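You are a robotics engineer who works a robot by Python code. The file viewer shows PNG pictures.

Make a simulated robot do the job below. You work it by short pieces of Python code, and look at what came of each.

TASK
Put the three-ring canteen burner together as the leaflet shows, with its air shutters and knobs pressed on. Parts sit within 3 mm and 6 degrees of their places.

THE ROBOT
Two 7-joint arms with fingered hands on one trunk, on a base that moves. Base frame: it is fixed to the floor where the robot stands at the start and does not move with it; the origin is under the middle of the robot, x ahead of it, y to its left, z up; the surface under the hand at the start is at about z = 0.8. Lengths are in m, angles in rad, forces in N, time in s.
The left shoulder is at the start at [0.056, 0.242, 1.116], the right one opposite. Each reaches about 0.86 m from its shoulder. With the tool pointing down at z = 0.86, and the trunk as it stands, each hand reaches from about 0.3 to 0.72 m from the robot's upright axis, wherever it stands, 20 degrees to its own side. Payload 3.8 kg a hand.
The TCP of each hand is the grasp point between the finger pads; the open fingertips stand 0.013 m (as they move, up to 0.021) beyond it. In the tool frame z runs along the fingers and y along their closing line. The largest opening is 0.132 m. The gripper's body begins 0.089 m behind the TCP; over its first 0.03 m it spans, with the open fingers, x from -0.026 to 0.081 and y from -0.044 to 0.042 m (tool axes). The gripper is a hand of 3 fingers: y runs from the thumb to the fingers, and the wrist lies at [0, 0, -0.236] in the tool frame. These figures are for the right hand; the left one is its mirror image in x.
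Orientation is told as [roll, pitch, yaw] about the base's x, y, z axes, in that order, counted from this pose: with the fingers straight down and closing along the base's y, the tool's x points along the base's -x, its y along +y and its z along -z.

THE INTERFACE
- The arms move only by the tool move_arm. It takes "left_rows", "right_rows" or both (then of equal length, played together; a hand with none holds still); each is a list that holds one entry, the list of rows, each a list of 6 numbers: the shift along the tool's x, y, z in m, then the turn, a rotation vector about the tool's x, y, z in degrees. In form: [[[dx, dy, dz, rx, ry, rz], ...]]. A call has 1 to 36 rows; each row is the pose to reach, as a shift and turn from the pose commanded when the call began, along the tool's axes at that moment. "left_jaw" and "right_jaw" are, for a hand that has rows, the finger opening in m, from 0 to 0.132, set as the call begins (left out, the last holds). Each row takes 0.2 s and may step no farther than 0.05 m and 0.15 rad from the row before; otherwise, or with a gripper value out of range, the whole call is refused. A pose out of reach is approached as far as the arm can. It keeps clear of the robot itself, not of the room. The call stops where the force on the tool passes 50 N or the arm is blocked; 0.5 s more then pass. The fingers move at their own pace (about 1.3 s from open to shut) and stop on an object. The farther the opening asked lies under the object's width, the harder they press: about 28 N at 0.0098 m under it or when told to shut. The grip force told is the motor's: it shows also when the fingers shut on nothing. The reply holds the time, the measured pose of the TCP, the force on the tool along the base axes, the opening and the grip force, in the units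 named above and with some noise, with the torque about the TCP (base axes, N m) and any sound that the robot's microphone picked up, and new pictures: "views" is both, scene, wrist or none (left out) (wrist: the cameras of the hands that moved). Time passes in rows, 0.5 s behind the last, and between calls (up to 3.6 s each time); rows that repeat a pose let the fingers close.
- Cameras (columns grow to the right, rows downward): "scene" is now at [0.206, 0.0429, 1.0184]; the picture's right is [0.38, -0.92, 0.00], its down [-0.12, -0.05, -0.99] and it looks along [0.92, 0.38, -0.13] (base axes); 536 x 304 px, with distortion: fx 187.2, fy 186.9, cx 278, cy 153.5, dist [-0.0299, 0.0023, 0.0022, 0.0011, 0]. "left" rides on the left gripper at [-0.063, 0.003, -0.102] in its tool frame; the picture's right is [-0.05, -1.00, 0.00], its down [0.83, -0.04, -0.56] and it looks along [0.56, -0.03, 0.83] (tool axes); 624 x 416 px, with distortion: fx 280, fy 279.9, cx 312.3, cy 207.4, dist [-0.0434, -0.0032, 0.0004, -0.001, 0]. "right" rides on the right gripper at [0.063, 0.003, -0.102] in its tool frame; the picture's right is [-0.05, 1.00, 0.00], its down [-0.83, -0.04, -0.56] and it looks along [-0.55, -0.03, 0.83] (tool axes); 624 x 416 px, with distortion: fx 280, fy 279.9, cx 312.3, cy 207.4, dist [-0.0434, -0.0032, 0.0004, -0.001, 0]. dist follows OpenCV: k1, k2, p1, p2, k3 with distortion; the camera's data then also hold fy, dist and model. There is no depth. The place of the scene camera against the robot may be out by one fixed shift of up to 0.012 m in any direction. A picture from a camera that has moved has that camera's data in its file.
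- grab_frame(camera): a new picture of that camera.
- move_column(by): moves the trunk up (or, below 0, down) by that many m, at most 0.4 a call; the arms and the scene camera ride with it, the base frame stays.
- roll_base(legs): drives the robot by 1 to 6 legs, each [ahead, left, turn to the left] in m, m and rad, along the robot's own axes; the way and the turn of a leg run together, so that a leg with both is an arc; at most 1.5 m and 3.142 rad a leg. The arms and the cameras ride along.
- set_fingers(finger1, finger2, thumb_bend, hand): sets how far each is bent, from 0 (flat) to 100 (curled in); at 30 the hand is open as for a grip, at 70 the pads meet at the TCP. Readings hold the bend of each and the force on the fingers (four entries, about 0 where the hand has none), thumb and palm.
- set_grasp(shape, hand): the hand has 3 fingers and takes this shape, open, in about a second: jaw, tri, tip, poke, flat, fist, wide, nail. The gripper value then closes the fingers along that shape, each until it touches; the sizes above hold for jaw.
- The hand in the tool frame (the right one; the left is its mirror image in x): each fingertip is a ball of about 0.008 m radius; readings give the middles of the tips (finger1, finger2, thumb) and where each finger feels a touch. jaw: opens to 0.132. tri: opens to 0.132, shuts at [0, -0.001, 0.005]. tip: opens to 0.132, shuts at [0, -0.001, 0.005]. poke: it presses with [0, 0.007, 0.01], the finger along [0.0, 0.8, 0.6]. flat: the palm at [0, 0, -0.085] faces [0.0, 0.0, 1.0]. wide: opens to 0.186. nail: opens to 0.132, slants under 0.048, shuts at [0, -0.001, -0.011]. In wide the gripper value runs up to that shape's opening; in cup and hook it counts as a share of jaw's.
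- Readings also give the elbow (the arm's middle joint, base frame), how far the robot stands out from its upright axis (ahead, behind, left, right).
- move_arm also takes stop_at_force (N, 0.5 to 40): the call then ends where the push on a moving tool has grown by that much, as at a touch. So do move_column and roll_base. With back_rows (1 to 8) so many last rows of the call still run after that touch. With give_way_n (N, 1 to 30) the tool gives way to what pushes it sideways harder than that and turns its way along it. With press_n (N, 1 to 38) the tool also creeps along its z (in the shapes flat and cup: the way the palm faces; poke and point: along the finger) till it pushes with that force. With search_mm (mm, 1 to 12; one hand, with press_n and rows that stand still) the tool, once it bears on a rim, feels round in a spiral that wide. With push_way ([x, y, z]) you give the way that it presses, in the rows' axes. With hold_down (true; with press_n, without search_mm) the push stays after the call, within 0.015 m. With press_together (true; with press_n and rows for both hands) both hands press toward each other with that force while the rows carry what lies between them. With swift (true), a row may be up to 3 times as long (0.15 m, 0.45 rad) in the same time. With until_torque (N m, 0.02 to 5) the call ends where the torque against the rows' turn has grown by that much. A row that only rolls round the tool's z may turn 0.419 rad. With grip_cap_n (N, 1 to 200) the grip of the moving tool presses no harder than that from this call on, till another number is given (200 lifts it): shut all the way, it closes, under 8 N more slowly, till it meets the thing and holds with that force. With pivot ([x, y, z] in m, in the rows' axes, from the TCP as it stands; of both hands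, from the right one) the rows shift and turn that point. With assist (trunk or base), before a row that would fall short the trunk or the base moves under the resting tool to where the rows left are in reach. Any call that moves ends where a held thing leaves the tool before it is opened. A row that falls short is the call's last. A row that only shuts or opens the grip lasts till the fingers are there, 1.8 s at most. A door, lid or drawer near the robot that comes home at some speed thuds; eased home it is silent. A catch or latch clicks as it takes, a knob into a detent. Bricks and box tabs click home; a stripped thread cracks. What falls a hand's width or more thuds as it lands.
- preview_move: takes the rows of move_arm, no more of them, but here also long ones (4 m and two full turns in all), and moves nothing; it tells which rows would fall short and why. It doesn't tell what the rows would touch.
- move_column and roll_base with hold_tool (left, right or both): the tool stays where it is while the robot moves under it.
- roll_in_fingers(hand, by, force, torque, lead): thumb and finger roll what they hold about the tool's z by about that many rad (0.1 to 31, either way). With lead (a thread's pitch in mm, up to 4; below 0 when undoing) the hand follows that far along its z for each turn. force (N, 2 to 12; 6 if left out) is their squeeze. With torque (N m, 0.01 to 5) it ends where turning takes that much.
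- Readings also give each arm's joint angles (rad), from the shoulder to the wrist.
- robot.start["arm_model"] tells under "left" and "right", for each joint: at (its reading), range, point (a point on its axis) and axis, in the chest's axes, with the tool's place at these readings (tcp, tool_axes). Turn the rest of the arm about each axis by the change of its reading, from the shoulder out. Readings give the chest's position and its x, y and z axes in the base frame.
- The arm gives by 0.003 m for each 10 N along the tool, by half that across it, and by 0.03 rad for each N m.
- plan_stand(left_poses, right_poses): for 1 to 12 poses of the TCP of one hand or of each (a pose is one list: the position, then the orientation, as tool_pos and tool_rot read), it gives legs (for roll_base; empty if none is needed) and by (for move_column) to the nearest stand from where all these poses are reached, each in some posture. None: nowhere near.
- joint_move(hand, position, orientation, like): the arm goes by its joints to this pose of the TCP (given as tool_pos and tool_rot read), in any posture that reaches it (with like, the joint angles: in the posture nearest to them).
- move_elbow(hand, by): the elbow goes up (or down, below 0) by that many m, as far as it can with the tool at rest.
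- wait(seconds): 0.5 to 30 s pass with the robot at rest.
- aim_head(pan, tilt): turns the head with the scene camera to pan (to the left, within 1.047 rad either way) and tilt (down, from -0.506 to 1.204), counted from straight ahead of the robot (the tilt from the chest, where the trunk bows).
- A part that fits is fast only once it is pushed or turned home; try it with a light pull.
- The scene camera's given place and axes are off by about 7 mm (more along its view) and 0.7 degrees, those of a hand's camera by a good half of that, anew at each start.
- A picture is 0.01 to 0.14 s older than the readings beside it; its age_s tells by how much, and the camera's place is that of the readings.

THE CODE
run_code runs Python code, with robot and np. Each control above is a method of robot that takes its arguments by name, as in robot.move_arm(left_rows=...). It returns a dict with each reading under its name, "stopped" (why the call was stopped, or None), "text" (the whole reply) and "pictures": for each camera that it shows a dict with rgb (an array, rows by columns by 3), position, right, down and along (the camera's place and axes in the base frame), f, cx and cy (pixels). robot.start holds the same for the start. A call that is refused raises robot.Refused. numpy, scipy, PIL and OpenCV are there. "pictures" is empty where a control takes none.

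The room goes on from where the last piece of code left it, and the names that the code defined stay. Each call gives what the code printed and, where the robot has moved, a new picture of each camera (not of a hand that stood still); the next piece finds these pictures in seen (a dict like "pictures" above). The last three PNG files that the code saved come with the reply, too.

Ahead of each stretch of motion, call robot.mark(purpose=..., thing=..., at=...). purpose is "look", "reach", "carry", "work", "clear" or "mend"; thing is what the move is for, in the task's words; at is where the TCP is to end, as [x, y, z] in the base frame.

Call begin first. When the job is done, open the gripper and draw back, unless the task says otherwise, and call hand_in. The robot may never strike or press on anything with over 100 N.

Request:
begin()

```text
The code runs in /workdir/runs/start0.
time_s: 0.0
left_tool_pos: [0.2784, 0.3403, 1.121]
left_tool_rot: [0.0, -0.002, 0.001]
left_wrist_force: [-1.6, -0.5, 0.0]
left_moment: [-0.01, 0.01, -0.01]
left_width: 0.132
left_grip_force: 0.1
left_shape: jaw
left_bend: [30.0, 30.0, 30.0]
left_finger forces: [0.0, 0.1, 0.0, 0.0, 0.0, 0.0]
left_fingertips: [[-0.0123, 0.0742, 0.0051], [0.0123, 0.0746, 0.0049], [0.0, -0.075, 0.0047]]
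left_joint angles: [0.641, 1.831, 0.515, 2.171, -0.873, 2.011, -0.588]
left_elbow: [0.1112, 0.5465, 1.2148]
right_tool_pos: [0.3711, 0.0228, 1.1085]
right_tool_rot: [0.001, 0.0, 0.0]
right_wrist_force: [0.7, -0.5, -0.1]
right_moment: [0.01, -0.02, 0.02]
right_width: 0.1317
right_grip_force: 0.2
right_shape: jaw
right_bend: [30.0, 30.0, 30.0]
right_finger forces: [0.1, 0.0, 0.0, 0.1, 0.0, 0.1]
right_fingertips: [[0.0116, 0.0739, 0.0047], [-0.0116, 0.0741, 0.005], [-0.0004, -0.0746, 0.0045]]
right_joint angles: [2.1, 0.592, -0.885, 1.738, 1.888, -1.967, 0.147]
right_elbow: [0.3838, -0.2481, 1.2229]
trunk travel left (down, up): [-0.421, 0.06]
robot x, y, heading: [-0.0003, 0.002, -0.002]
stands out: [0.452, 0.28, 0.615, 0.317]
chest position: [0.0244, 0.0, 1.1243]
chest axes: [[0.9355, 0.0, -0.3532], [0.0, 1.0, 0.0], [0.3532, 0.0, 0.9355]]
head pan, tilt: [0.391, 0.129]
at 0 s; pictures: scene, right, left
```

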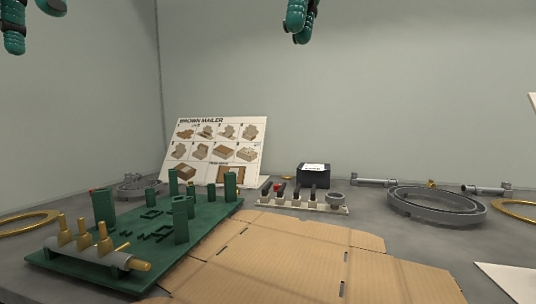

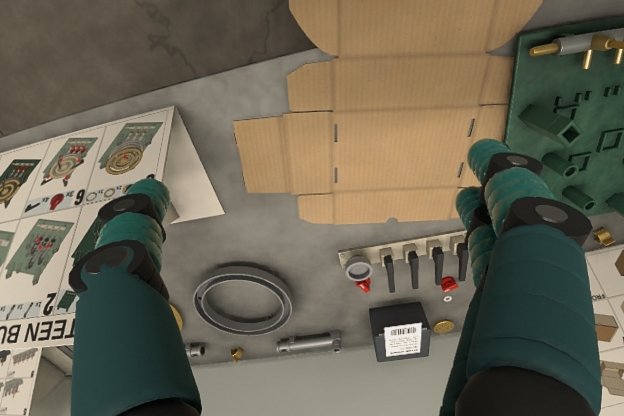

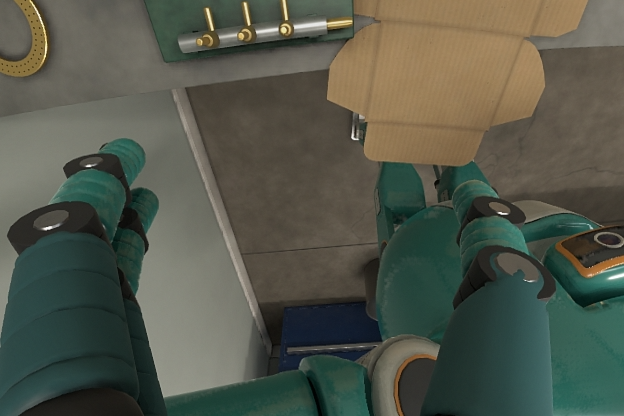

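```python
import json, os
from PIL import Image
print(os.getcwd())
for k,v in robot.start.items():
    if k!='pictures' and k!='text': print(k, v)
for k,p in robot.start['pictures'].items():
    print(k,{a:b for a,b in p.items() if a!='rgb'}, p['rgb'].shape)
print([m for m in dir(robot) if not m.startswith('_')])
```

```text
/workdir/runs/start0
stopped None
time_s 0.0
left_tool_pos [0.2784, 0.3403, 1.121]
left_tool_rot [0.0, -0.002, 0.001]
left_wrist_force [-1.6, -0.5, 0.0]
left_moment [-0.01, 0.01, -0.01]
left_width 0.132
left_grip_force 0.1
left_shape jaw
left_bend [30.0, 30.0, 30.0]
left_finger forces [0.0, 0.1, 0.0, 0.0, 0.0, 0.0]
left_fingertips [[-0.0123, 0.0742, 0.0051], [0.0123, 0.0746, 0.0049], [0.0, -0.075, 0.0047]]
left_joint angles [0.641, 1.831, 0.515, 2.171, -0.873, 2.011, -0.588]
left_elbow [0.1112, 0.5465, 1.2148]
right_tool_pos [0.3711, 0.0228, 1.1085]
right_tool_rot [0.001, 0.0, 0.0]
right_wrist_force [0.7, -0.5, -0.1]
right_moment [0.01, -0.02, 0.02]
right_width 0.1317
right_grip_force 0.2
right_shape jaw
right_bend [30.0, 30.0, 30.0]
right_finger forces [0.1, 0.0, 0.0, 0.1, 0.0, 0.1]
right_fingertips [[0.0116, 0.0739, 0.0047], [-0.0116, 0.0741, 0.005], [-0.0004, -0.0746, 0.0045]]
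right_joint angles [2.1, 0.592, -0.885, 1.738, 1.888, -1.967, 0.147]
right_elbow [0.3838, -0.2481, 1.2229]
trunk travel left (down, up) [-0.421, 0.06]
robot x, y, heading [-0.0003, 0.002, -0.002]
stands out [0.452, 0.28, 0.615, 0.317]
chest position [0.0244, 0.0, 1.1243]
chest axes [[0.9355, 0.0, -0.3532], [0.0, 1.0, 0.0], [0.3532, 0.0, 0.9355]]
head pan, tilt [0.391, 0.129]
arm_model {'left': {'at': [0.64019, 1.83137, 0.51557, 2.17102, -0.87249, 2.00992, -0.58765], 'range': [[-1.15192, 2.96706], [-0.40143, 2.56563], [-2.56563, 2.56563], [0.03491, 2.51327], [-2.86234, 2.86234], [-2.00713, 2.00713], [-3.00197, 3.00197]], 'point': [[0.02, 0.1739, 0.0], [0.0322, 0.2417, 0.0039], [0.0345, 0.3349, 0.0295], [0.0517, 0.545, 0.1154], [0.0895, 0.4927, 0.1914], [0.1542, 0.3405, 0.308], [0.1737, 0.3405, 0.2565]], 'axis': [[0.0, -0.9553, -0.2955], [0.802, -0.1765, 0.5706], [-0.0235, -0.9639, -0.2652], [0.9146, 0.0863, -0.3949], [-0.3198, 0.7522, -0.5761], [0.7775, 0.5558, 0.2942], [-0.3542, 0.0005, 0.9352]], 'slides': [False, False, False, False, False, False, False], 'tcp': [0.2379, 0.3404, 0.087], 'tool_axes': [[-0.9352, -0.0016, -0.3542], [-0.0014, 1.0, -0.001], [0.3542, -0.0005, -0.9352]]}, 'right': {'at': [2.09946, 0.59236, -0.88558, 1.73835, 1.88792, -1.96716, 0.14678], 'range': [[-1.15192, 2.96706], [-0.40143, 2.56563], [-2.56563, 2.56563], [0.03491, 2.51327], [-2.86234, 2.86234], [-2.00713, 2.00713], [-3.00197, 3.00197]], 'point': [[0.02, -0.1739, 0.0], [0.0376, -0.2338, 0.0293], [0.1176, -0.2467, 0.0822], [0.3005, -0.2499, 0.2177], [0.2989, -0.1624, 0.2655], [0.2458, 0.0223, 0.329], [0.2652, 0.0223, 0.2775]], 'axis': [[0.0, -0.9553, 0.2955], [0.5044, -0.2552, -0.8249], [0.8269, -0.1326, 0.5466], [-0.548, -0.4086, 0.7299], [-0.2626, 0.9125, 0.3137], [0.9255, 0.1462, 0.3494],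 [0.3532, 0.0001, -0.9355]], 'slides': [False, False, False, False, False, False, False], 'tcp': [0.3293, 0.0223, 0.1079], 'tool_axes': [[-0.9355, 0.0, -0.3532], [0.0, 1.0, 0.0001], [0.3532, 0.0001, -0.9355]]}}
scene {'position': array([0.206 , 0.0429, 1.0184]), 'right': array([ 0.3818, -0.9242,  0.    ]), 'down': array([-0.1188, -0.0491, -0.9917]), 'along': array([ 0.9166,  0.3786, -0.1286]), 'f': 187.2, 'cx': 278.0, 'cy': 153.5, 'fy': 186.9, 'dist': array([-0.0299,  0.0023,  0.0022,  0.0011,  0.    ]), 'model': 'radial', 'age_s': 0.042} (304, 536, 3)
right {'position': array([0.3065, 0.0253, 1.2106]), 'right': array([ 5.340e-02,  9.986e-01, -4.000e-04]), 'down': array([ 0.8303, -0.0443,  0.5555]), 'along': array([ 0.5547, -0.0299, -0.8315]), 'f': 280.0, 'cx': 312.3, 'cy': 207.4, 'fy': 279.9, 'dist': array([-0.0434, -0.0032,  0.0004, -0.001 ,  0.    ]), 'model': 'radial', 'age_s': 0.029} (416, 624, 3)
left {'position': array([0.3408, 0.3429, 1.2232]), 'right': array([ 5.360e-02, -9.986e-01,  9.000e-04]), 'down': array([-0.8313, -0.0441,  0.5541]), 'along': array([-0.5531, -0.0304, -0.8325]), 'f': 280.0, 'cx': 312.3, 'cy': 207.4, 'fy': 279.9, 'dist': array([-0.0434, -0.0032,  0.0004, -0.001 ,  0.    ]), 'model': 'radial', 'age_s': 0.027} (416, 624, 3)
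['Refused', 'start']
at 0 s; pictures: none, as the robot has not moved
```

```python
import cv2, pickle
from scipy.spatial.transform import Rotation as Rot
PICS={}
def save(p,name,scale=2,crop=None):
    PICS[name]=p
    im=Image.fromarray(p['rgb'])
    if crop: im=im.crop(crop)
    im=im.resize((int(im.width*scale),int(im.height*scale)),Image.LANCZOS)
    im.save(name+'.png')
for k in ['scene','left','right']: PICS['start_'+k]=robot.start['pictures'][k]
robot.mark(purpose="look",thing="leaflet and burner parts",at=[0.371,0.023,1.108])
r=robot.aim_head(pan=-0.7,tilt=0.35); save(r['pictures']['scene'],'h_r',3)
print(r['text'])
```

```text
time_s: 1.7
left_tool_pos: [0.2784, 0.3403, 1.121]
left_tool_rot: [0.0, -0.002, 0.001]
left_wrist_force: [0.8, -0.3, 0.1]
left_moment: [-0.01, 0.0, 0.02]
left_width: 0.132
left_grip_force: 0.0
left_shape: jaw
left_bend: [30.0, 30.0, 30.0]
left_finger forces: [0.0, 0.0, 0.0, 0.1, 0.0, 0.0]
left_fingertips: [[-0.0123, 0.0742, 0.0051], [0.0123, 0.0746, 0.0049], [0.0, -0.075, 0.0047]]
left_joint angles: [0.641, 1.831, 0.515, 2.171, -0.873, 2.011, -0.588]
left_elbow: [0.1112, 0.5465, 1.2148]
right_tool_pos: [0.3711, 0.0228, 1.1085]
right_tool_rot: [0.001, 0.0, 0.0]
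right_wrist_force: [-0.5, 0.4, -0.1]
right_moment: [-0.01, -0.01, -0.03]
right_width: 0.1317
right_grip_force: 0.1
right_shape: jaw
right_bend: [30.0, 30.0, 30.0]
right_finger forces: [0.1, 0.0, 0.1, 0.1, 0.0, 0.0]
right_fingertips: [[0.0116, 0.0739, 0.0047], [-0.0116, 0.0741, 0.005], [-0.0004, -0.0746, 0.0045]]
right_joint angles: [2.1, 0.592, -0.885, 1.738, 1.888, -1.967, 0.147]
right_elbow: [0.3838, -0.2481, 1.2229]
trunk travel left (down, up): [-0.421, 0.06]
robot x, y, heading: [-0.0003, 0.002, -0.002]
stands out: [0.452, 0.28, 0.615, 0.317]
chest position: [0.0244, 0.0, 1.1243]
chest axes: [[0.9355, 0.0, -0.3532], [0.0, 1.0, 0.0], [0.3532, 0.0, 0.9355]]
head pan, tilt: [-0.698, 0.351]
at 2 s; pictures: scene, h_r.png
```

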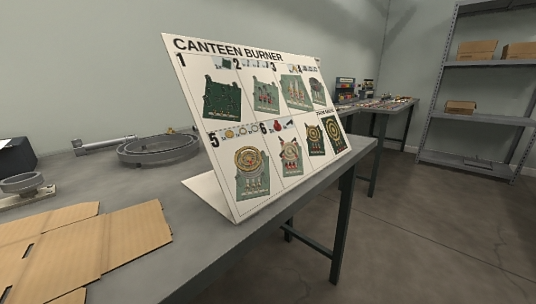

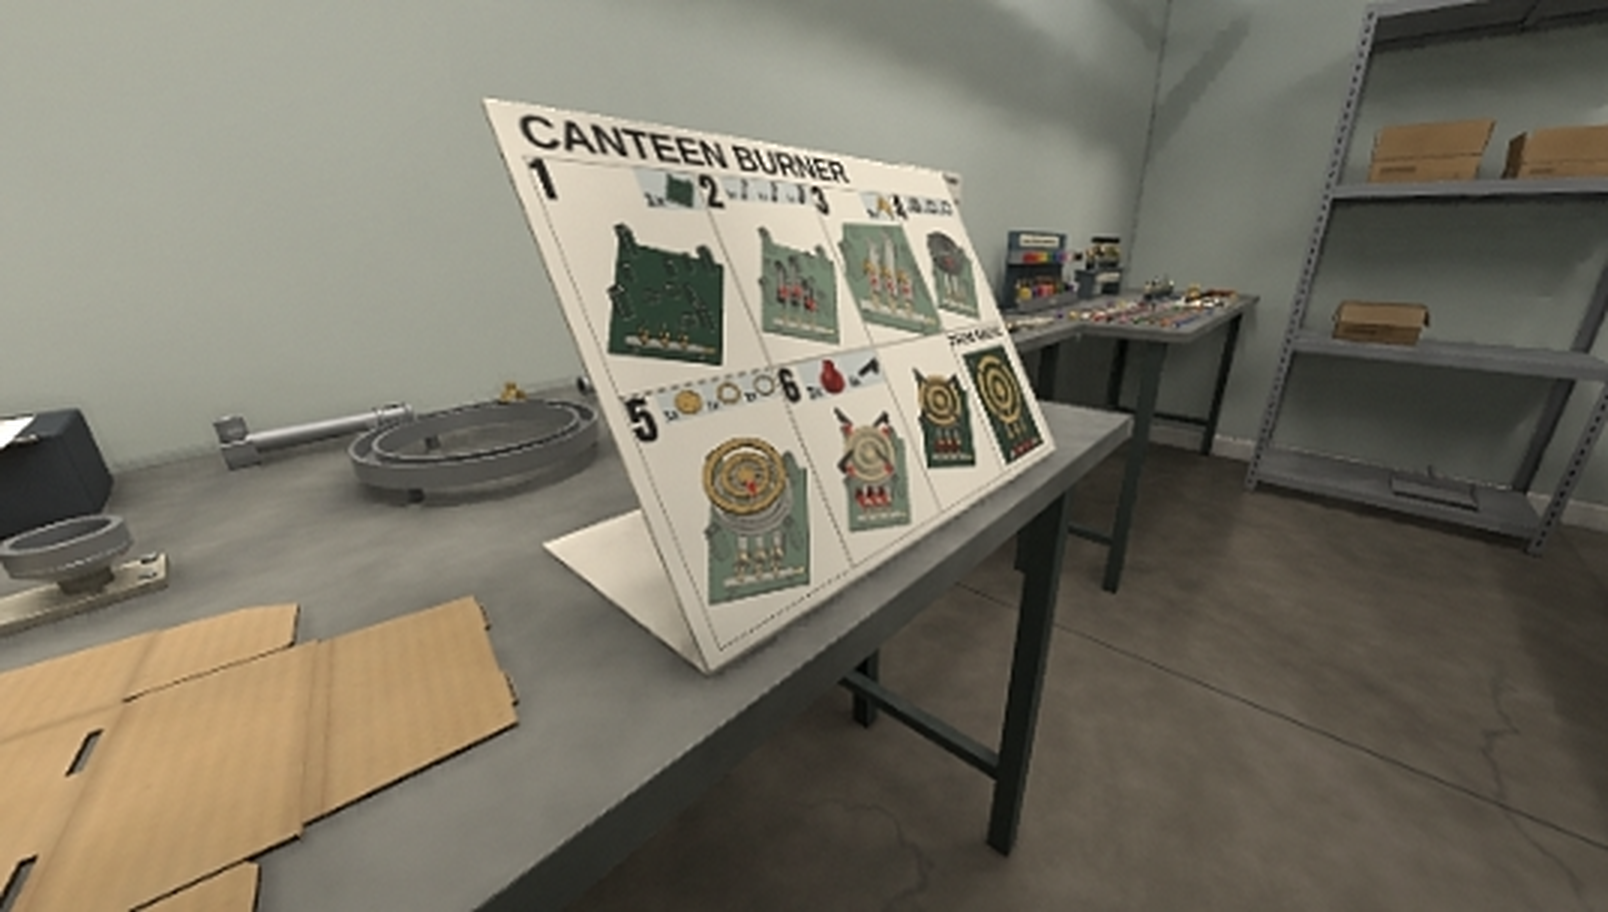

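```python
def K_of(p): return np.array([[p['f'],0,p['cx']],[0,p.get('fy',p['f']),p['cy']],[0,0,1.]])
def Rc(p): return np.array([p['right'],p['down'],p['along']]).T
def ray(p,u,v):
    x=cv2.undistortPoints(np.array([[[u,v]]],float),K_of(p),np.array(p['dist'],float))[0,0]
    d=Rc(p)@np.array([x[0],x[1],1.]); return d/np.linalg.norm(d)
def onz(p,u,v,z):
    d=ray(p,u,v); o=np.array(p['position']); return o+d*(z-o[2])/d[2]
def proj(p,X):
    X=np.atleast_2d(np.array(X,float)); c=(X-np.array(p['position']))@Rc(p)
    uv,_=cv2.projectPoints(c.reshape(-1,1,3),np.zeros(3),np.zeros(3),K_of(p),np.array(p['dist'],float))
    return uv.reshape(-1,2)
def tri(obs):
    A=np.zeros((3,3));b=np.zeros(3)
    for p,u,v in obs:
        d=ray(p,u,v);M=np.eye(3)-np.outer(d,d);A+=M;b+=M@np.array(p['position'])
    X=np.linalg.solve(A,b)
    return X,[np.round(proj(p,X)[0]-[u,v],1) for p,u,v in obs]
def avg(cam,n=6):
    ps=[robot.grab_frame(camera=cam) for _ in range(n)]
    ps=[q['pictures'][cam] for q in ps]
    p=dict(ps[-1]); p['rgb']=np.clip(np.mean([q['rgb'].astype(float) for q in ps],0)+.5,0,255).astype(np.uint8)
    for k in ['position','right','down','along']: p[k]=np.mean([q[k] for q in ps],0)
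    return p
p=avg('scene'); save(p,'h_r',3)
r=robot.aim_head(pan=0.0,tilt=0.45); p=avg('scene'); save(p,'h_c',3)
r=robot.aim_head(pan=0.85,tilt=0.45); p=avg('scene'); save(p,'h_l',3)
save(avg('right'),'r0',2.5)
print(r['time_s'])
```

```text
4.7
at 5 s; pictures: scene, h_c.png, h_l.png, r0.png
```

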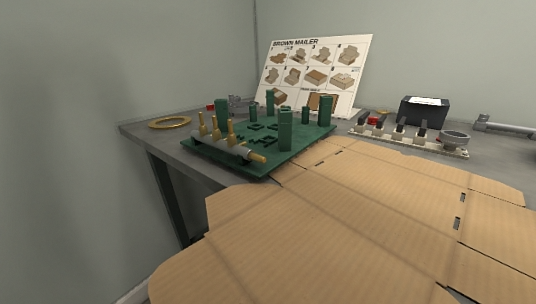

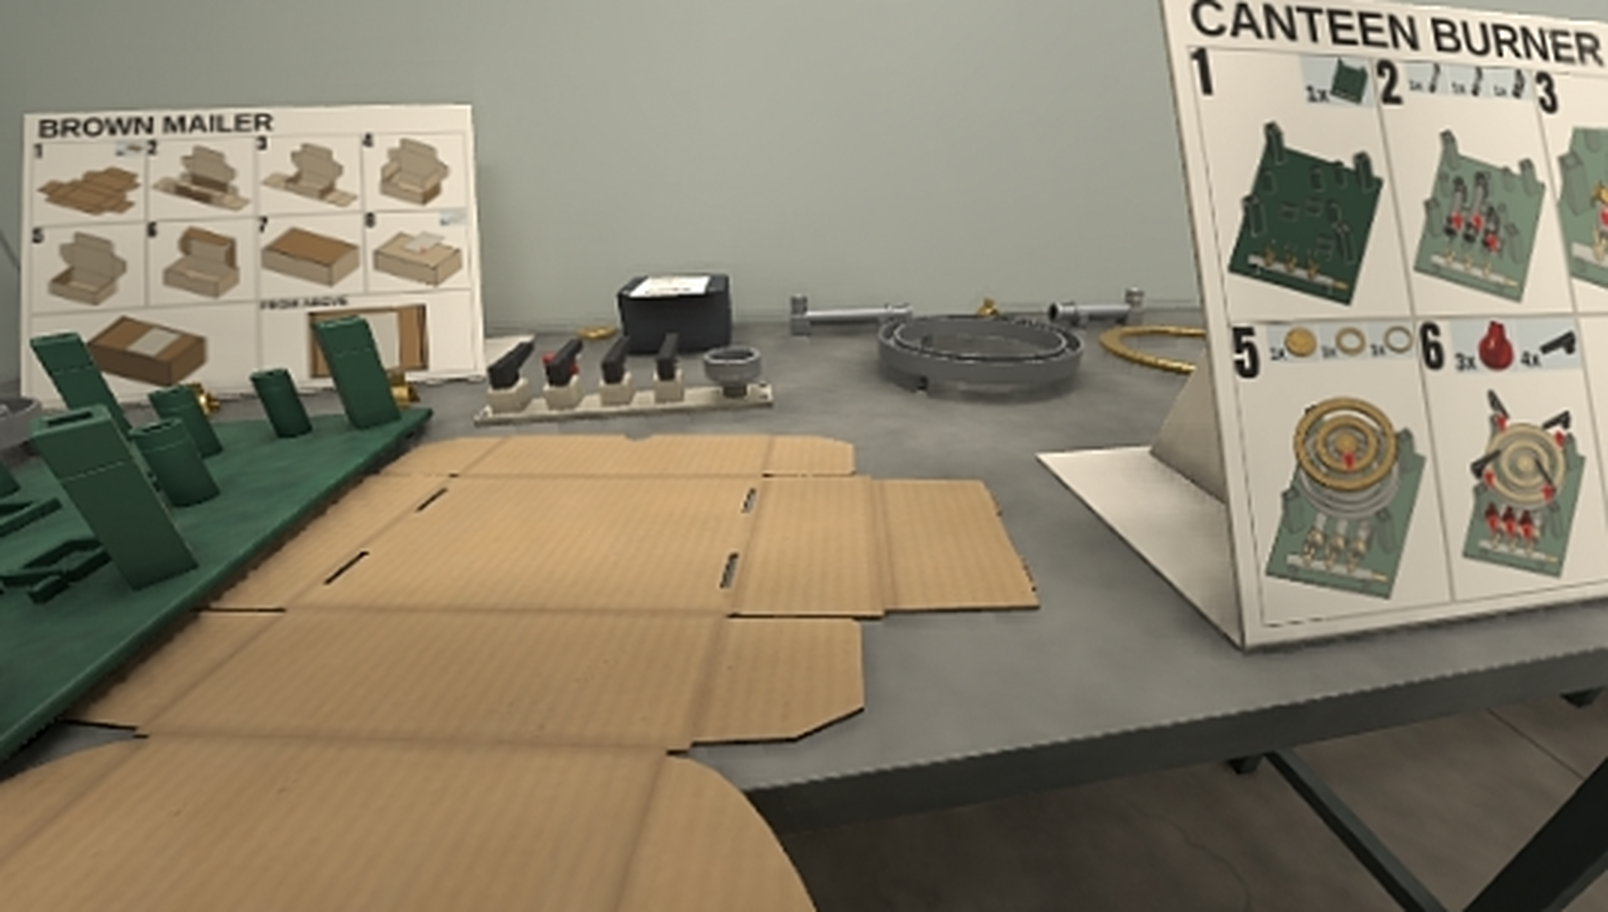

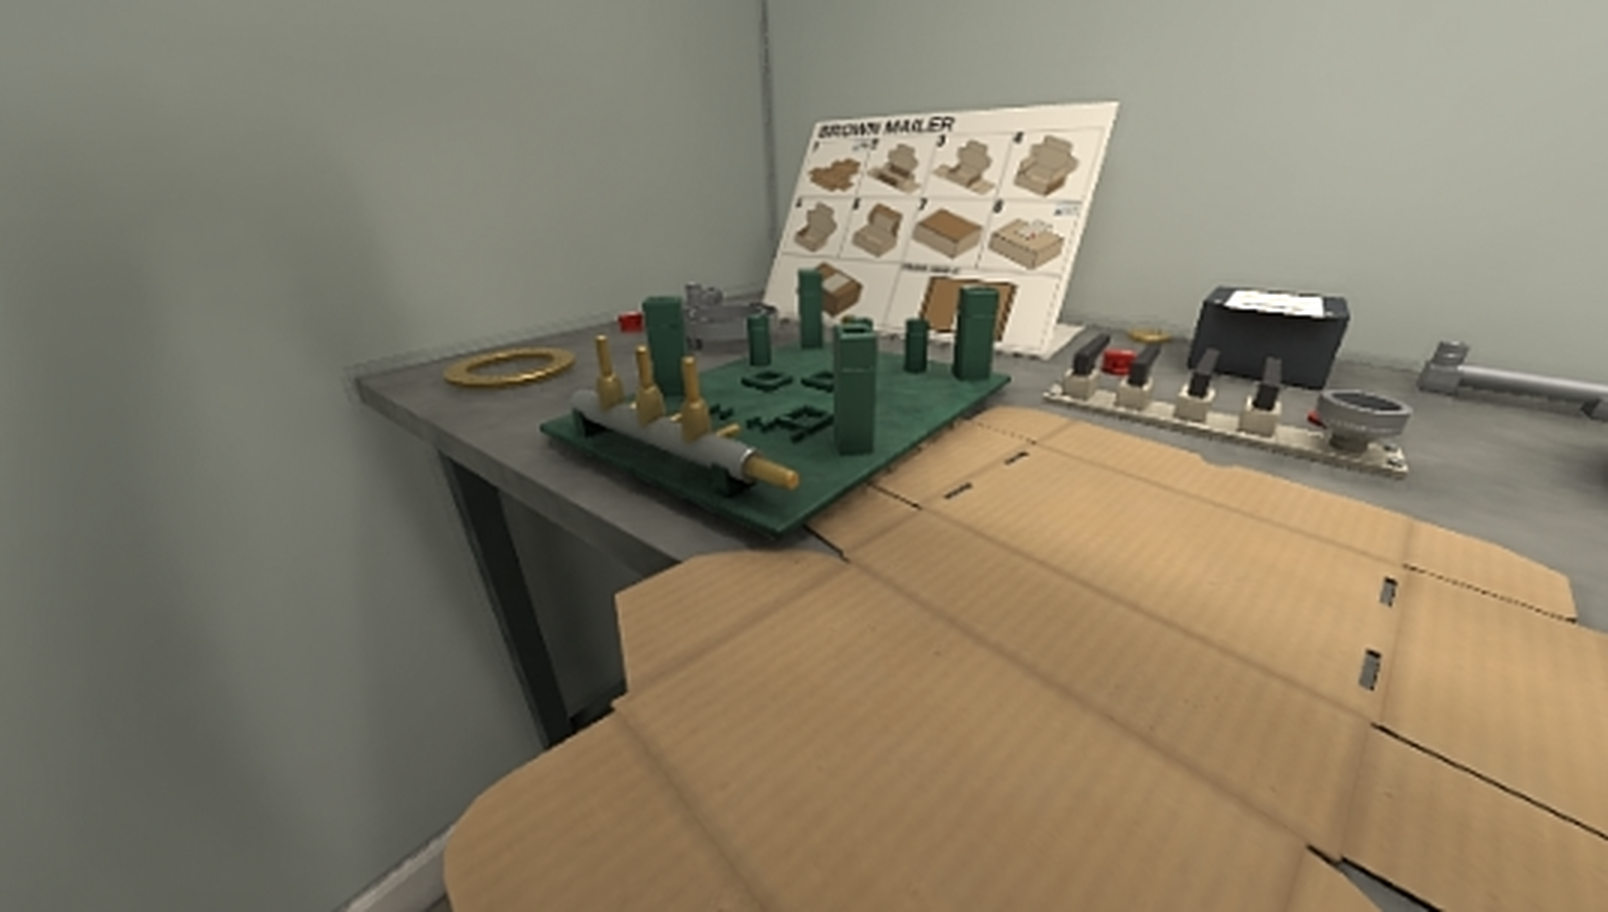

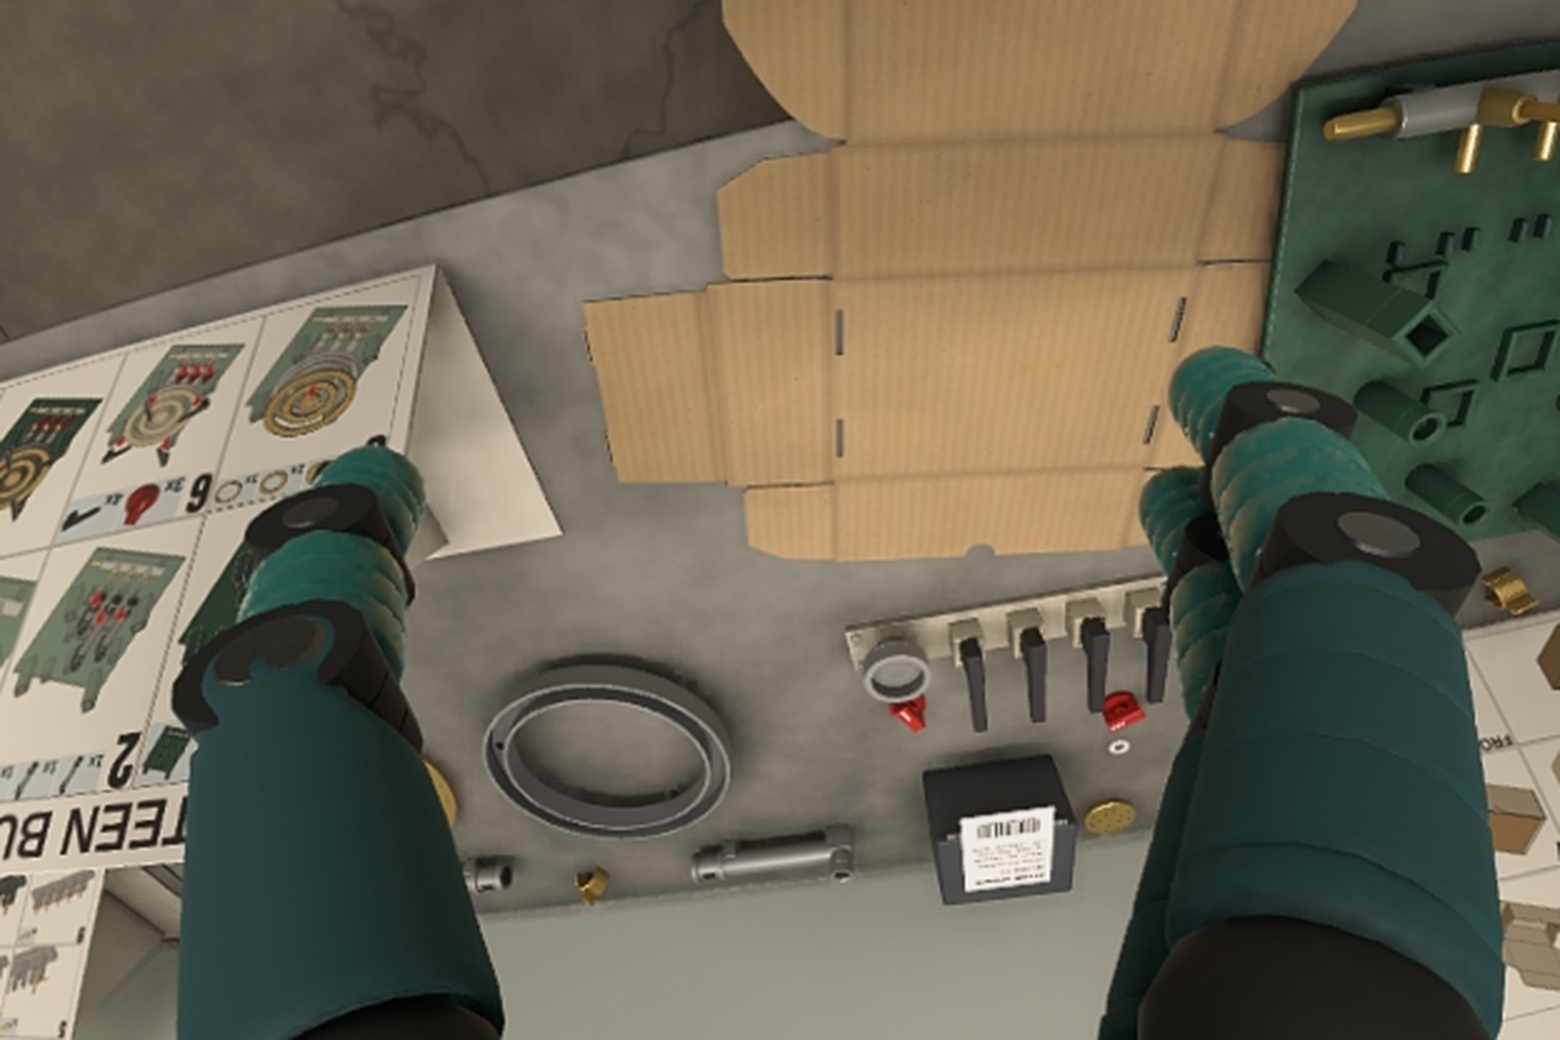

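```python
def ortho(p,x0,x1,y0,y1,z,res=0.001,name=None):
    xs=np.arange(x1,x0,-res); ys=np.arange(y1,y0,-res)
    X,Y=np.meshgrid(xs,ys,indexing='ij')
    P=np.stack([X,Y,np.full_like(X,z)],-1).reshape(-1,3)
    c=(P-np.array(p['position']))@Rc(p)
    ok=(c[:,2]>0.01)&(np.hypot(c[:,0],c[:,1])<1.9*c[:,2])
    x=c[:,0]/c[:,2];y=c[:,1]/c[:,2];r2=x*x+y*y;k1,k2,p1,p2,k3=p['dist']
    f=1+k1*r2+k2*r2*r2
    u=(x*f+2*p1*x*y+p2*(r2+2*x*x))*p['f']+p['cx']; v=(y*f+p1*(r2+2*y*y)+2*p2*x*y)*p['fy']+p['cy']
    u[~ok]=-10;v[~ok]=-10
    im=cv2.remap(p['rgb'],u.reshape(X.shape).astype(np.float32),v.reshape(X.shape).astype(np.float32),cv2.INTER_CUBIC)
    return im
def grid(im,x0,x1,y0,y1,res,step=0.1):
    im=im.copy()
    for x in np.arange(np.ceil(x0/step)*step,x1,step):
        r=int(round((x1-x)/res)); cv2.line(im,(0,r),(im.shape[1],r),(0,255,255),1); cv2.putText(im,'%.2f'%x,(2,r-2),0,0.45,(255,255,0),1)
    for y in np.arange(np.ceil(y0/step)*step,y1,step):
        c=int(round((y1-y)/res)); cv2.line(im,(c,0),(c,im.shape[0]),(0,255,255),1); cv2.putText(im,'%.2f'%y,(c+2,12),0,0.45,(255,255,0),1)
    return im
a=(0.05,1.15,-0.7,0.95)
Image.fromarray(grid(ortho(PICS['r0'],*a,0.8,0.0011),*a,0.0011)).save('o1.png')
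Image.fromarray(grid(ortho(PICS['h_l'],*a,0.8,0.0011),*a,0.0011)).save('o2.png')
r0=PICS['r0'];hc=PICS['h_c'];hr=PICS['h_r']
print('leaflet BL',tri([(r0,436/2.5,266/2.5),(hc,1243/3,650/3),(hr,708/3,672/3)]))
print('foot',tri([(r0,561/2.5,535/2.5),(hc,1037/3,456/3),(hr,543/3,545/3)]))
print('card',tri([(r0,584/2.5,302/2.5),(hc,1040/3,605/3),(hr,519/3,722/3)]))
print('BR',onz(hr,1055/3,452/3,0.8))
print(hc['position'],hr['position'],PICS['h_l']['position'])
```

```text
leaflet BL (array([ 0.39096856, -0.1705421 ,  0.80842213]), [array([ 2. , -1.8]), array([-3.6, -1.8]), array([ 3.7, -2.1])])
foot (array([ 0.57746261, -0.14241735,  0.80934688]), [array([ 0.6, -1.2]), array([-2.1, -0. ]), array([ 2.4, -1.6])])
card (array([ 0.41632903, -0.09204922,  0.80919454]), [array([ 1.1, -1.7]), array([-2.6, -0.1]), array([ 3.6, -3.4])])
BR [ 0.4641384  -0.60789919  0.8       ]
[ 2.121e-01 -1.000e-04  9.823e-01] [ 0.1879 -0.0721  0.9934] [0.1788 0.0789 0.9823]
at 5 s; pictures: o1.png, o2.png
```

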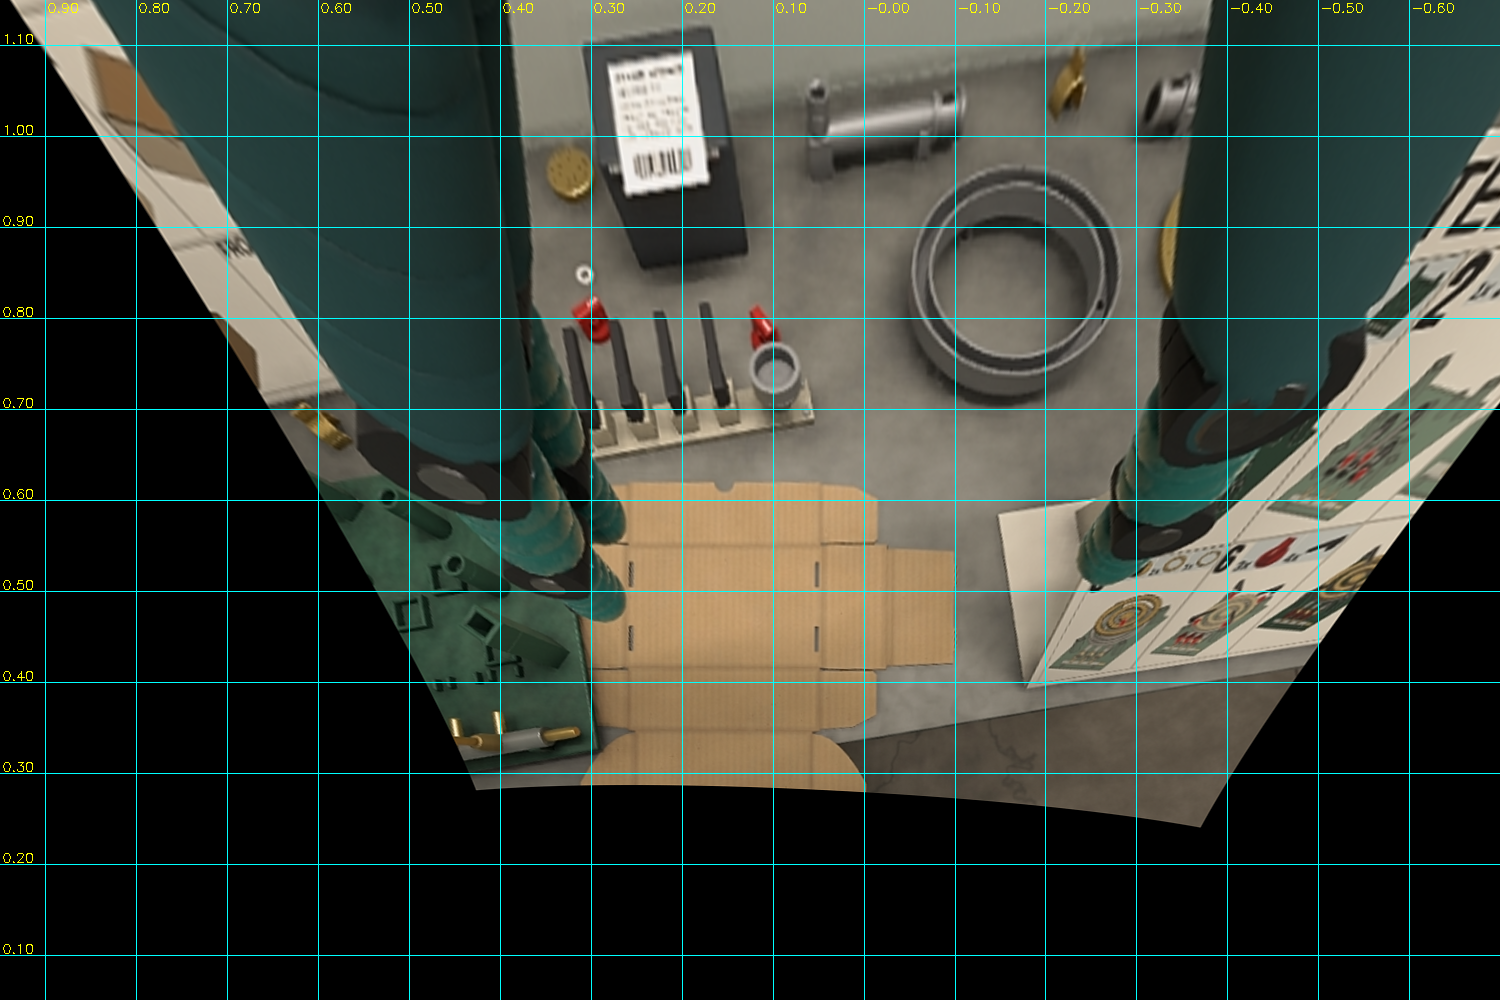

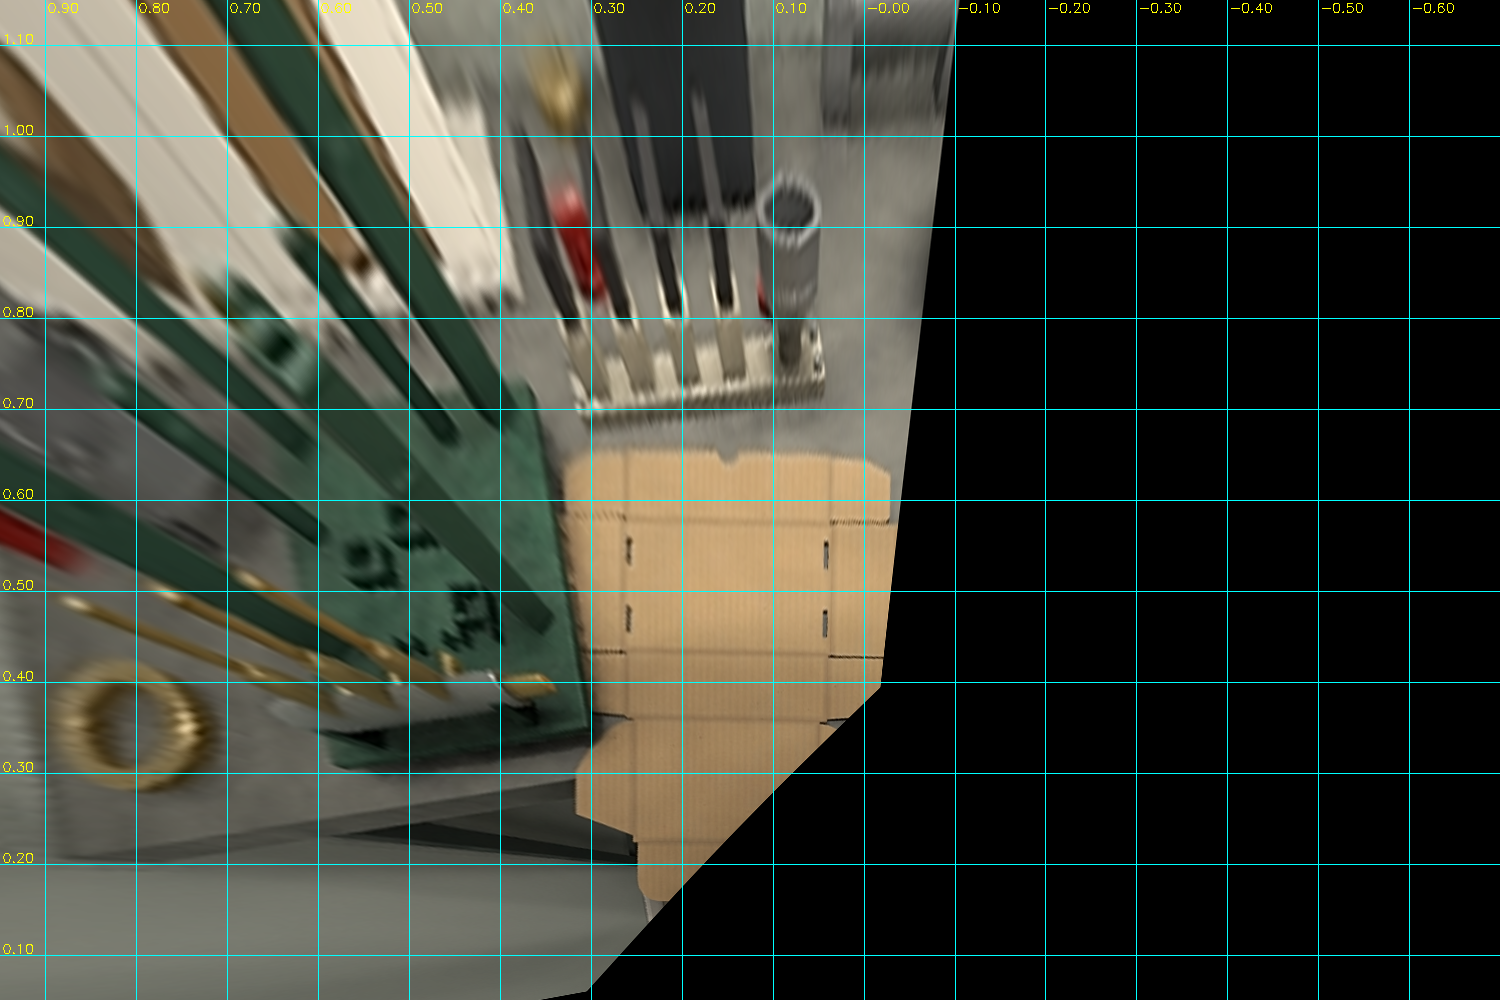

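```python
R0=np.diag([-1.,1,-1])
def rpy2R(r): return Rot.from_euler('xyz',r).as_matrix()@R0
def R2rpy(R): return Rot.from_matrix(R@R0).as_euler('xyz')
ST={'r':r}
CMD={h:(np.array(r[h+'_tool_pos']),rpy2R(r[h+'_tool_rot'])) for h in ['left','right']}
def meas(h,r=None):
    r=r or ST['r']; return np.array(r[h+'_tool_pos']),rpy2R(r[h+'_tool_rot'])
def sync(h=None):
    for k in ([h] if h else ['left','right']): CMD[k]=meas(k)
def brief(r,hs=('left','right')):
    print('t',r['time_s'],'stopped:',r['stopped'],'| base',r['robot x, y, heading'],'chest',r['chest position'])
    for h in hs:
        print(h,'pos',r[h+'_tool_pos'],'rot',np.round(np.degrees(r[h+'_tool_rot']),1),'F',r[h+'_wrist_force'],'M',r[h+'_moment'],'w',r[h+'_width'],'g',r[h+'_grip_force'],'q',r[h+'_joint angles'],'elb',r[h+'_elbow'])
    keys=set(r.keys())
    for l in r['text'].split('\n'):
        k=l.split(':')[0]
        if k not in robot.start and l.strip(): print('  >>',l)
def mkrows(h,poses,start=None):
    p0,Rr=start or CMD[h]
    return [list(map(float,np.r_[Rr.T@(p-p0),np.degrees(Rot.from_matrix(Rr.T@R).as_rotvec())])) for p,R in poses]
def interp(a,b,n):
    rv=Rot.from_matrix(a[1].T@b[1]).as_rotvec()
    return [(a[0]+(b[0]-a[0])*t,a[1]@Rot.from_rotvec(rv*t).as_matrix()) for t in np.arange(1,n+1)/n]
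def path(start,wps,step=0.04,rstep=0.13):
    out=[];a=start
    for w in wps:
        b=(np.array(w[0],float),w[1]); s=w[2] if len(w)>2 else step
        n=int(max(1,np.ceil(np.linalg.norm(b[0]-a[0])/s-1e-6),np.ceil(Rot.from_matrix(a[1].T@b[1]).magnitude()/rstep-1e-6)))
        out+=interp(a,b,n);a=b
    return out
CAMT={'right':(np.array([0.063,0.003,-0.102]),np.array([[-0.05,1,0],[-0.83,-0.04,-0.56],[-0.55,-0.03,0.83]]).T),
      'left':(np.array([-0.063,0.003,-0.102]),np.array([[-0.05,-1,0],[0.83,-0.04,-0.56],[0.56,-0.03,0.83]]).T)}
for h in CAMT:
    p=robot.start['pictures'][h]; tp,tR=meas(h,robot.start)
    CAMT[h]=(tR.T@(p['position']-tp),tR.T@Rc(p)); print(h,CAMT[h])
print('TL',tri([(hr,484/3,98/3),(hc,1160/3,-15/3)]))
# leaflet plane by homography
BL=np.array([0.391,-0.171,0.808])
print(ray(hr,484/3,98/3),ray(hr,960/3,172/3),onz(hr,1055/3,452/3,0.808),onz(hr,708/3,672/3,0.808))
print(robot.preview_move.__doc__)
```

```text
right (array([ 0.0646    ,  0.0026021 , -0.10209745]), array([[-0.0534    , -0.8303    , -0.5547    ],
       [ 0.9985991 , -0.04374448, -0.03073148],
       [ 0.0013986 , -0.55554402,  0.83146968]]))
left (array([-0.06260684,  0.0025376 , -0.10207499]), array([[-5.26030682e-02,  8.30233822e-01,  5.54794016e-01],
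       [-9.98653101e-01, -4.32686781e-02, -2.98468849e-02],
       [-7.94795523e-04, -5.55761578e-01,  8.31392075e-01]]))
TL (array([ 0.49684194, -0.13338048,  1.06095332]), [array([-0.2, -0.5]), array([-0. ,  0.5])])
[ 0.95935097 -0.19059878  0.20812935] [ 0.6175249  -0.77619     0.12724811] [ 0.45271179 -0.58573583  0.808     ] [ 0.39085964 -0.16446368  0.808     ]
None
at 5 s; pictures: none, as the robot has not moved
```

```python
def Rd(roll=0,pitch=0,yaw=0): return rpy2R(np.radians([roll,pitch,yaw]))
def campose(h,campos,R): return (np.array(campos)-R@CAMT[h][0],R)
def prev(h,wps,**k):
    ps=path(CMD[h],wps,**k); r=robot.preview_move(**{h+'_rows':[mkrows(h,ps)]}); print(len(ps),'rows;',r['text'][:900]); return r
LC=np.array([0.507,-0.370,0.94]); LN=np.array([-0.838,-0.133,0.53])
R=Rd(0,-24,9); print(R@CAMT['right'][1][:,2])
tgt=campose('right',LC+0.25*LN,R); print(tgt[0])
x=prev('right',[tgt]); print({k:v for k,v in x.items() if k!='text'})
```

```text
[ 0.83933779  0.10182349 -0.53396854]
[ 0.39721103 -0.39009186  1.00550453]
11 rows; every row is in reach
right fingertips at the last pose, as now bent (base frame): [[0.377, -0.319, 0.996], [0.399, -0.316, 1.006], [0.411, -0.465, 1.002]]
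{'stopped': None, 'every row is in reach': '', 'right fingertips at the last pose, as now bent (base frame)': [[0.377, -0.319, 0.996], [0.399, -0.316, 1.006], [0.411, -0.465, 1.002]], 'pictures': {}}
at 5 s; pictures: scene
```

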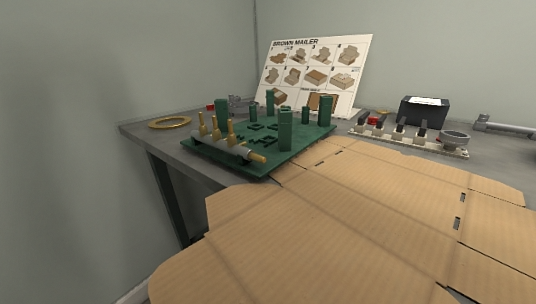

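```python
def go(h,wps,jaw=None,step=0.04,rstep=0.13,quiet=False,hold=0,**kw):
    ps=path(CMD[h],wps,step,rstep); ps+= [ps[-1]]*hold
    assert len(ps)<=36,len(ps)
    a={h+'_rows':[mkrows(h,ps)]}
    if jaw is not None: a[h+'_jaw']=jaw
    r=robot.move_arm(**a,**kw); ST['r']=r
    CMD[h]=ps[-1]
    mp,mR=meas(h)
    if r['stopped'] or 'press_n' in kw or 'give_way_n' in kw or np.linalg.norm(mp-ps[-1][0])>0.006: 
        print('!! resync; err',np.round(mp-ps[-1][0],4)); sync(h)
    if not quiet: brief(r,[h])
    return r
LL=np.array([-0.156,0.988,0])
R=Rd(0,-24,10)
tgt=campose('right',LC+0.1*LL+0.235*LN,R)
robot.mark(purpose="look",thing="leaflet",at=tgt[0].tolist())
r=go('right',[tgt])
p=avg('right',8); PICS['lf1']=p
Image.fromarray(p['rgb'][::-1,::-1]).resize((624*3,416*3),Image.LANCZOS).save('lf1.png')
```

```text
t 7.0 stopped: None | base [-0.0003, 0.002, -0.002] chest [0.0252, 0.0002, 1.123]
right pos [0.395, -0.2874, 0.9951] rot [  0.1 -24.1  10. ] F [0.0, -0.7, 0.2] M [0.02, 0.0, 0.04] w 0.1317 g 0.1 q [1.463, 1.92, -0.845, 2.491, 1.625, -1.204, -0.665] elb [0.1197, -0.54, 1.2286]
  >> right joints allow a turn about the tool's z of: [3.665, -2.269]
at 7 s; pictures: scene, right, lf1.png
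```

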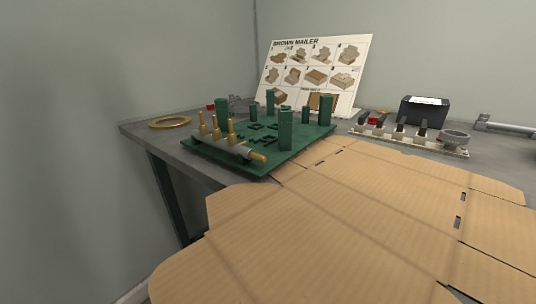

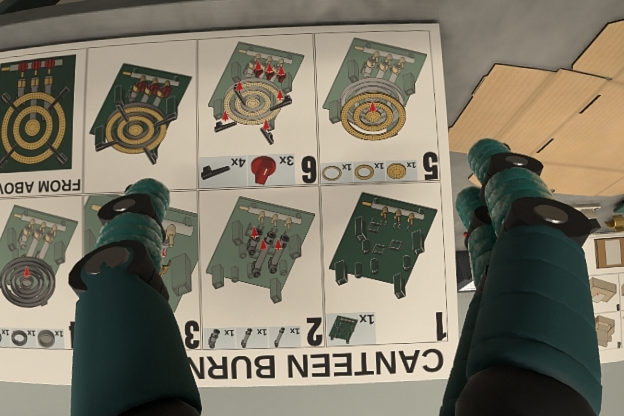

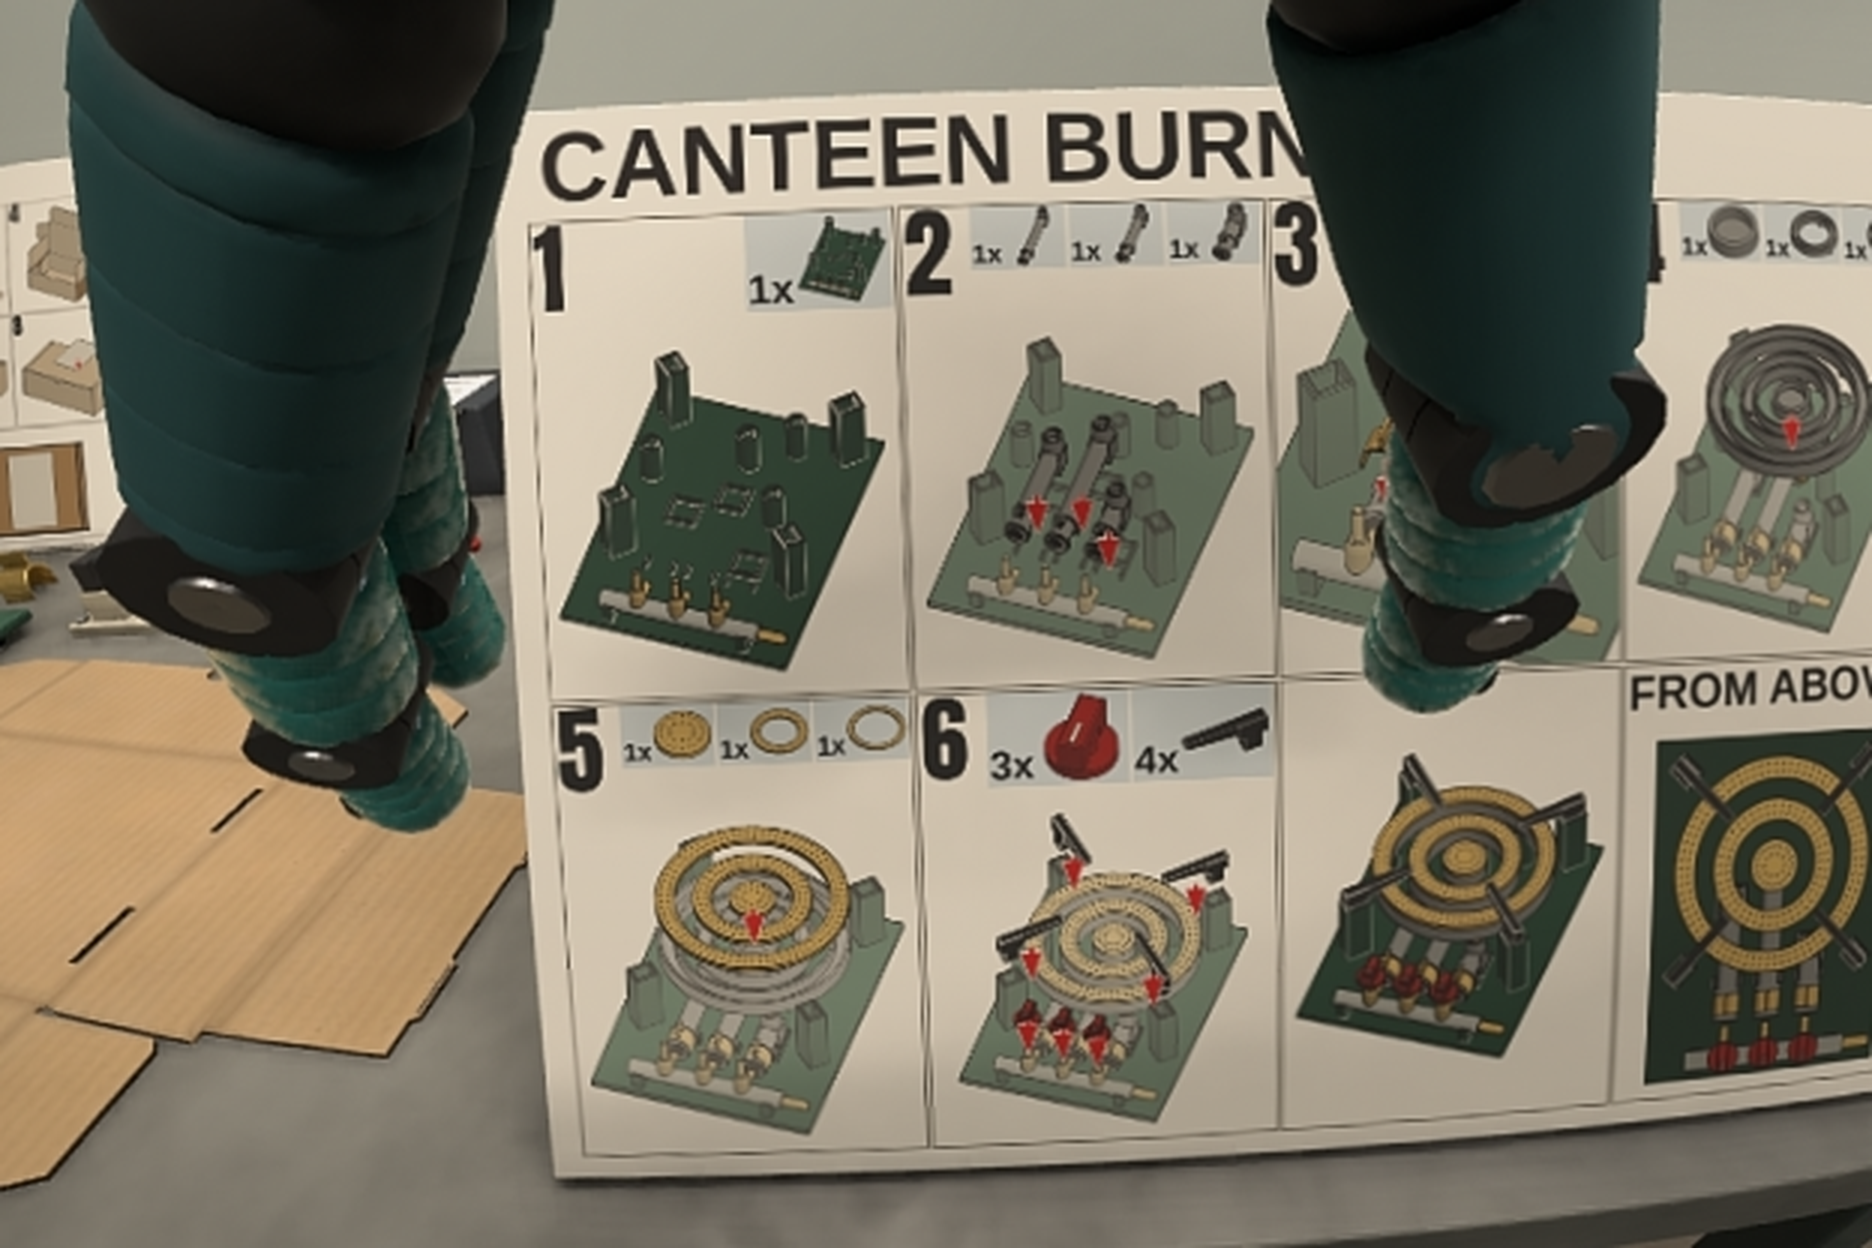

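```python
def flip(p,name,box=None,scale=3):
    im=Image.fromarray(p['rgb'][::-1,::-1])
    if box: im=im.crop(box)
    im.resize((int(im.width*scale),int(im.height*scale)),Image.LANCZOS).save(name+'.png')
flip(PICS['lf1'],'lf1a',(170,60,430,235),6)
flip(PICS['lf1'],'lf1b',(170,220,430,390),6)
tgt=campose('right',LC-0.1*LL+0.185*LN+np.array([0.005,0,0.008]),R)
robot.mark(purpose="look",thing="leaflet",at=tgt[0].tolist())
r=go('right',[tgt])
p=avg('right',8); PICS['lf2']=p
flip(p,'lf2')
```

```text
t 8.7 stopped: None | base [-0.0003, 0.002, -0.002] chest [0.0253, 0.0004, 1.123]
right pos [0.4716, -0.4812, 0.9793] rot [  0.  -24.    9.9] F [-0.1, -0.9, -0.5] M [0.02, 0.0, -0.01] w 0.1317 g 0.0 q [1.307, 2.047, -1.051, 1.897, 1.885, -0.969, -1.496] elb [0.0826, -0.5369, 1.2401]
  >> right joints allow a turn about the tool's z of: [4.538, -1.396]
at 9 s; pictures: scene, right, lf1a.png, lf1b.png, lf2.png
```

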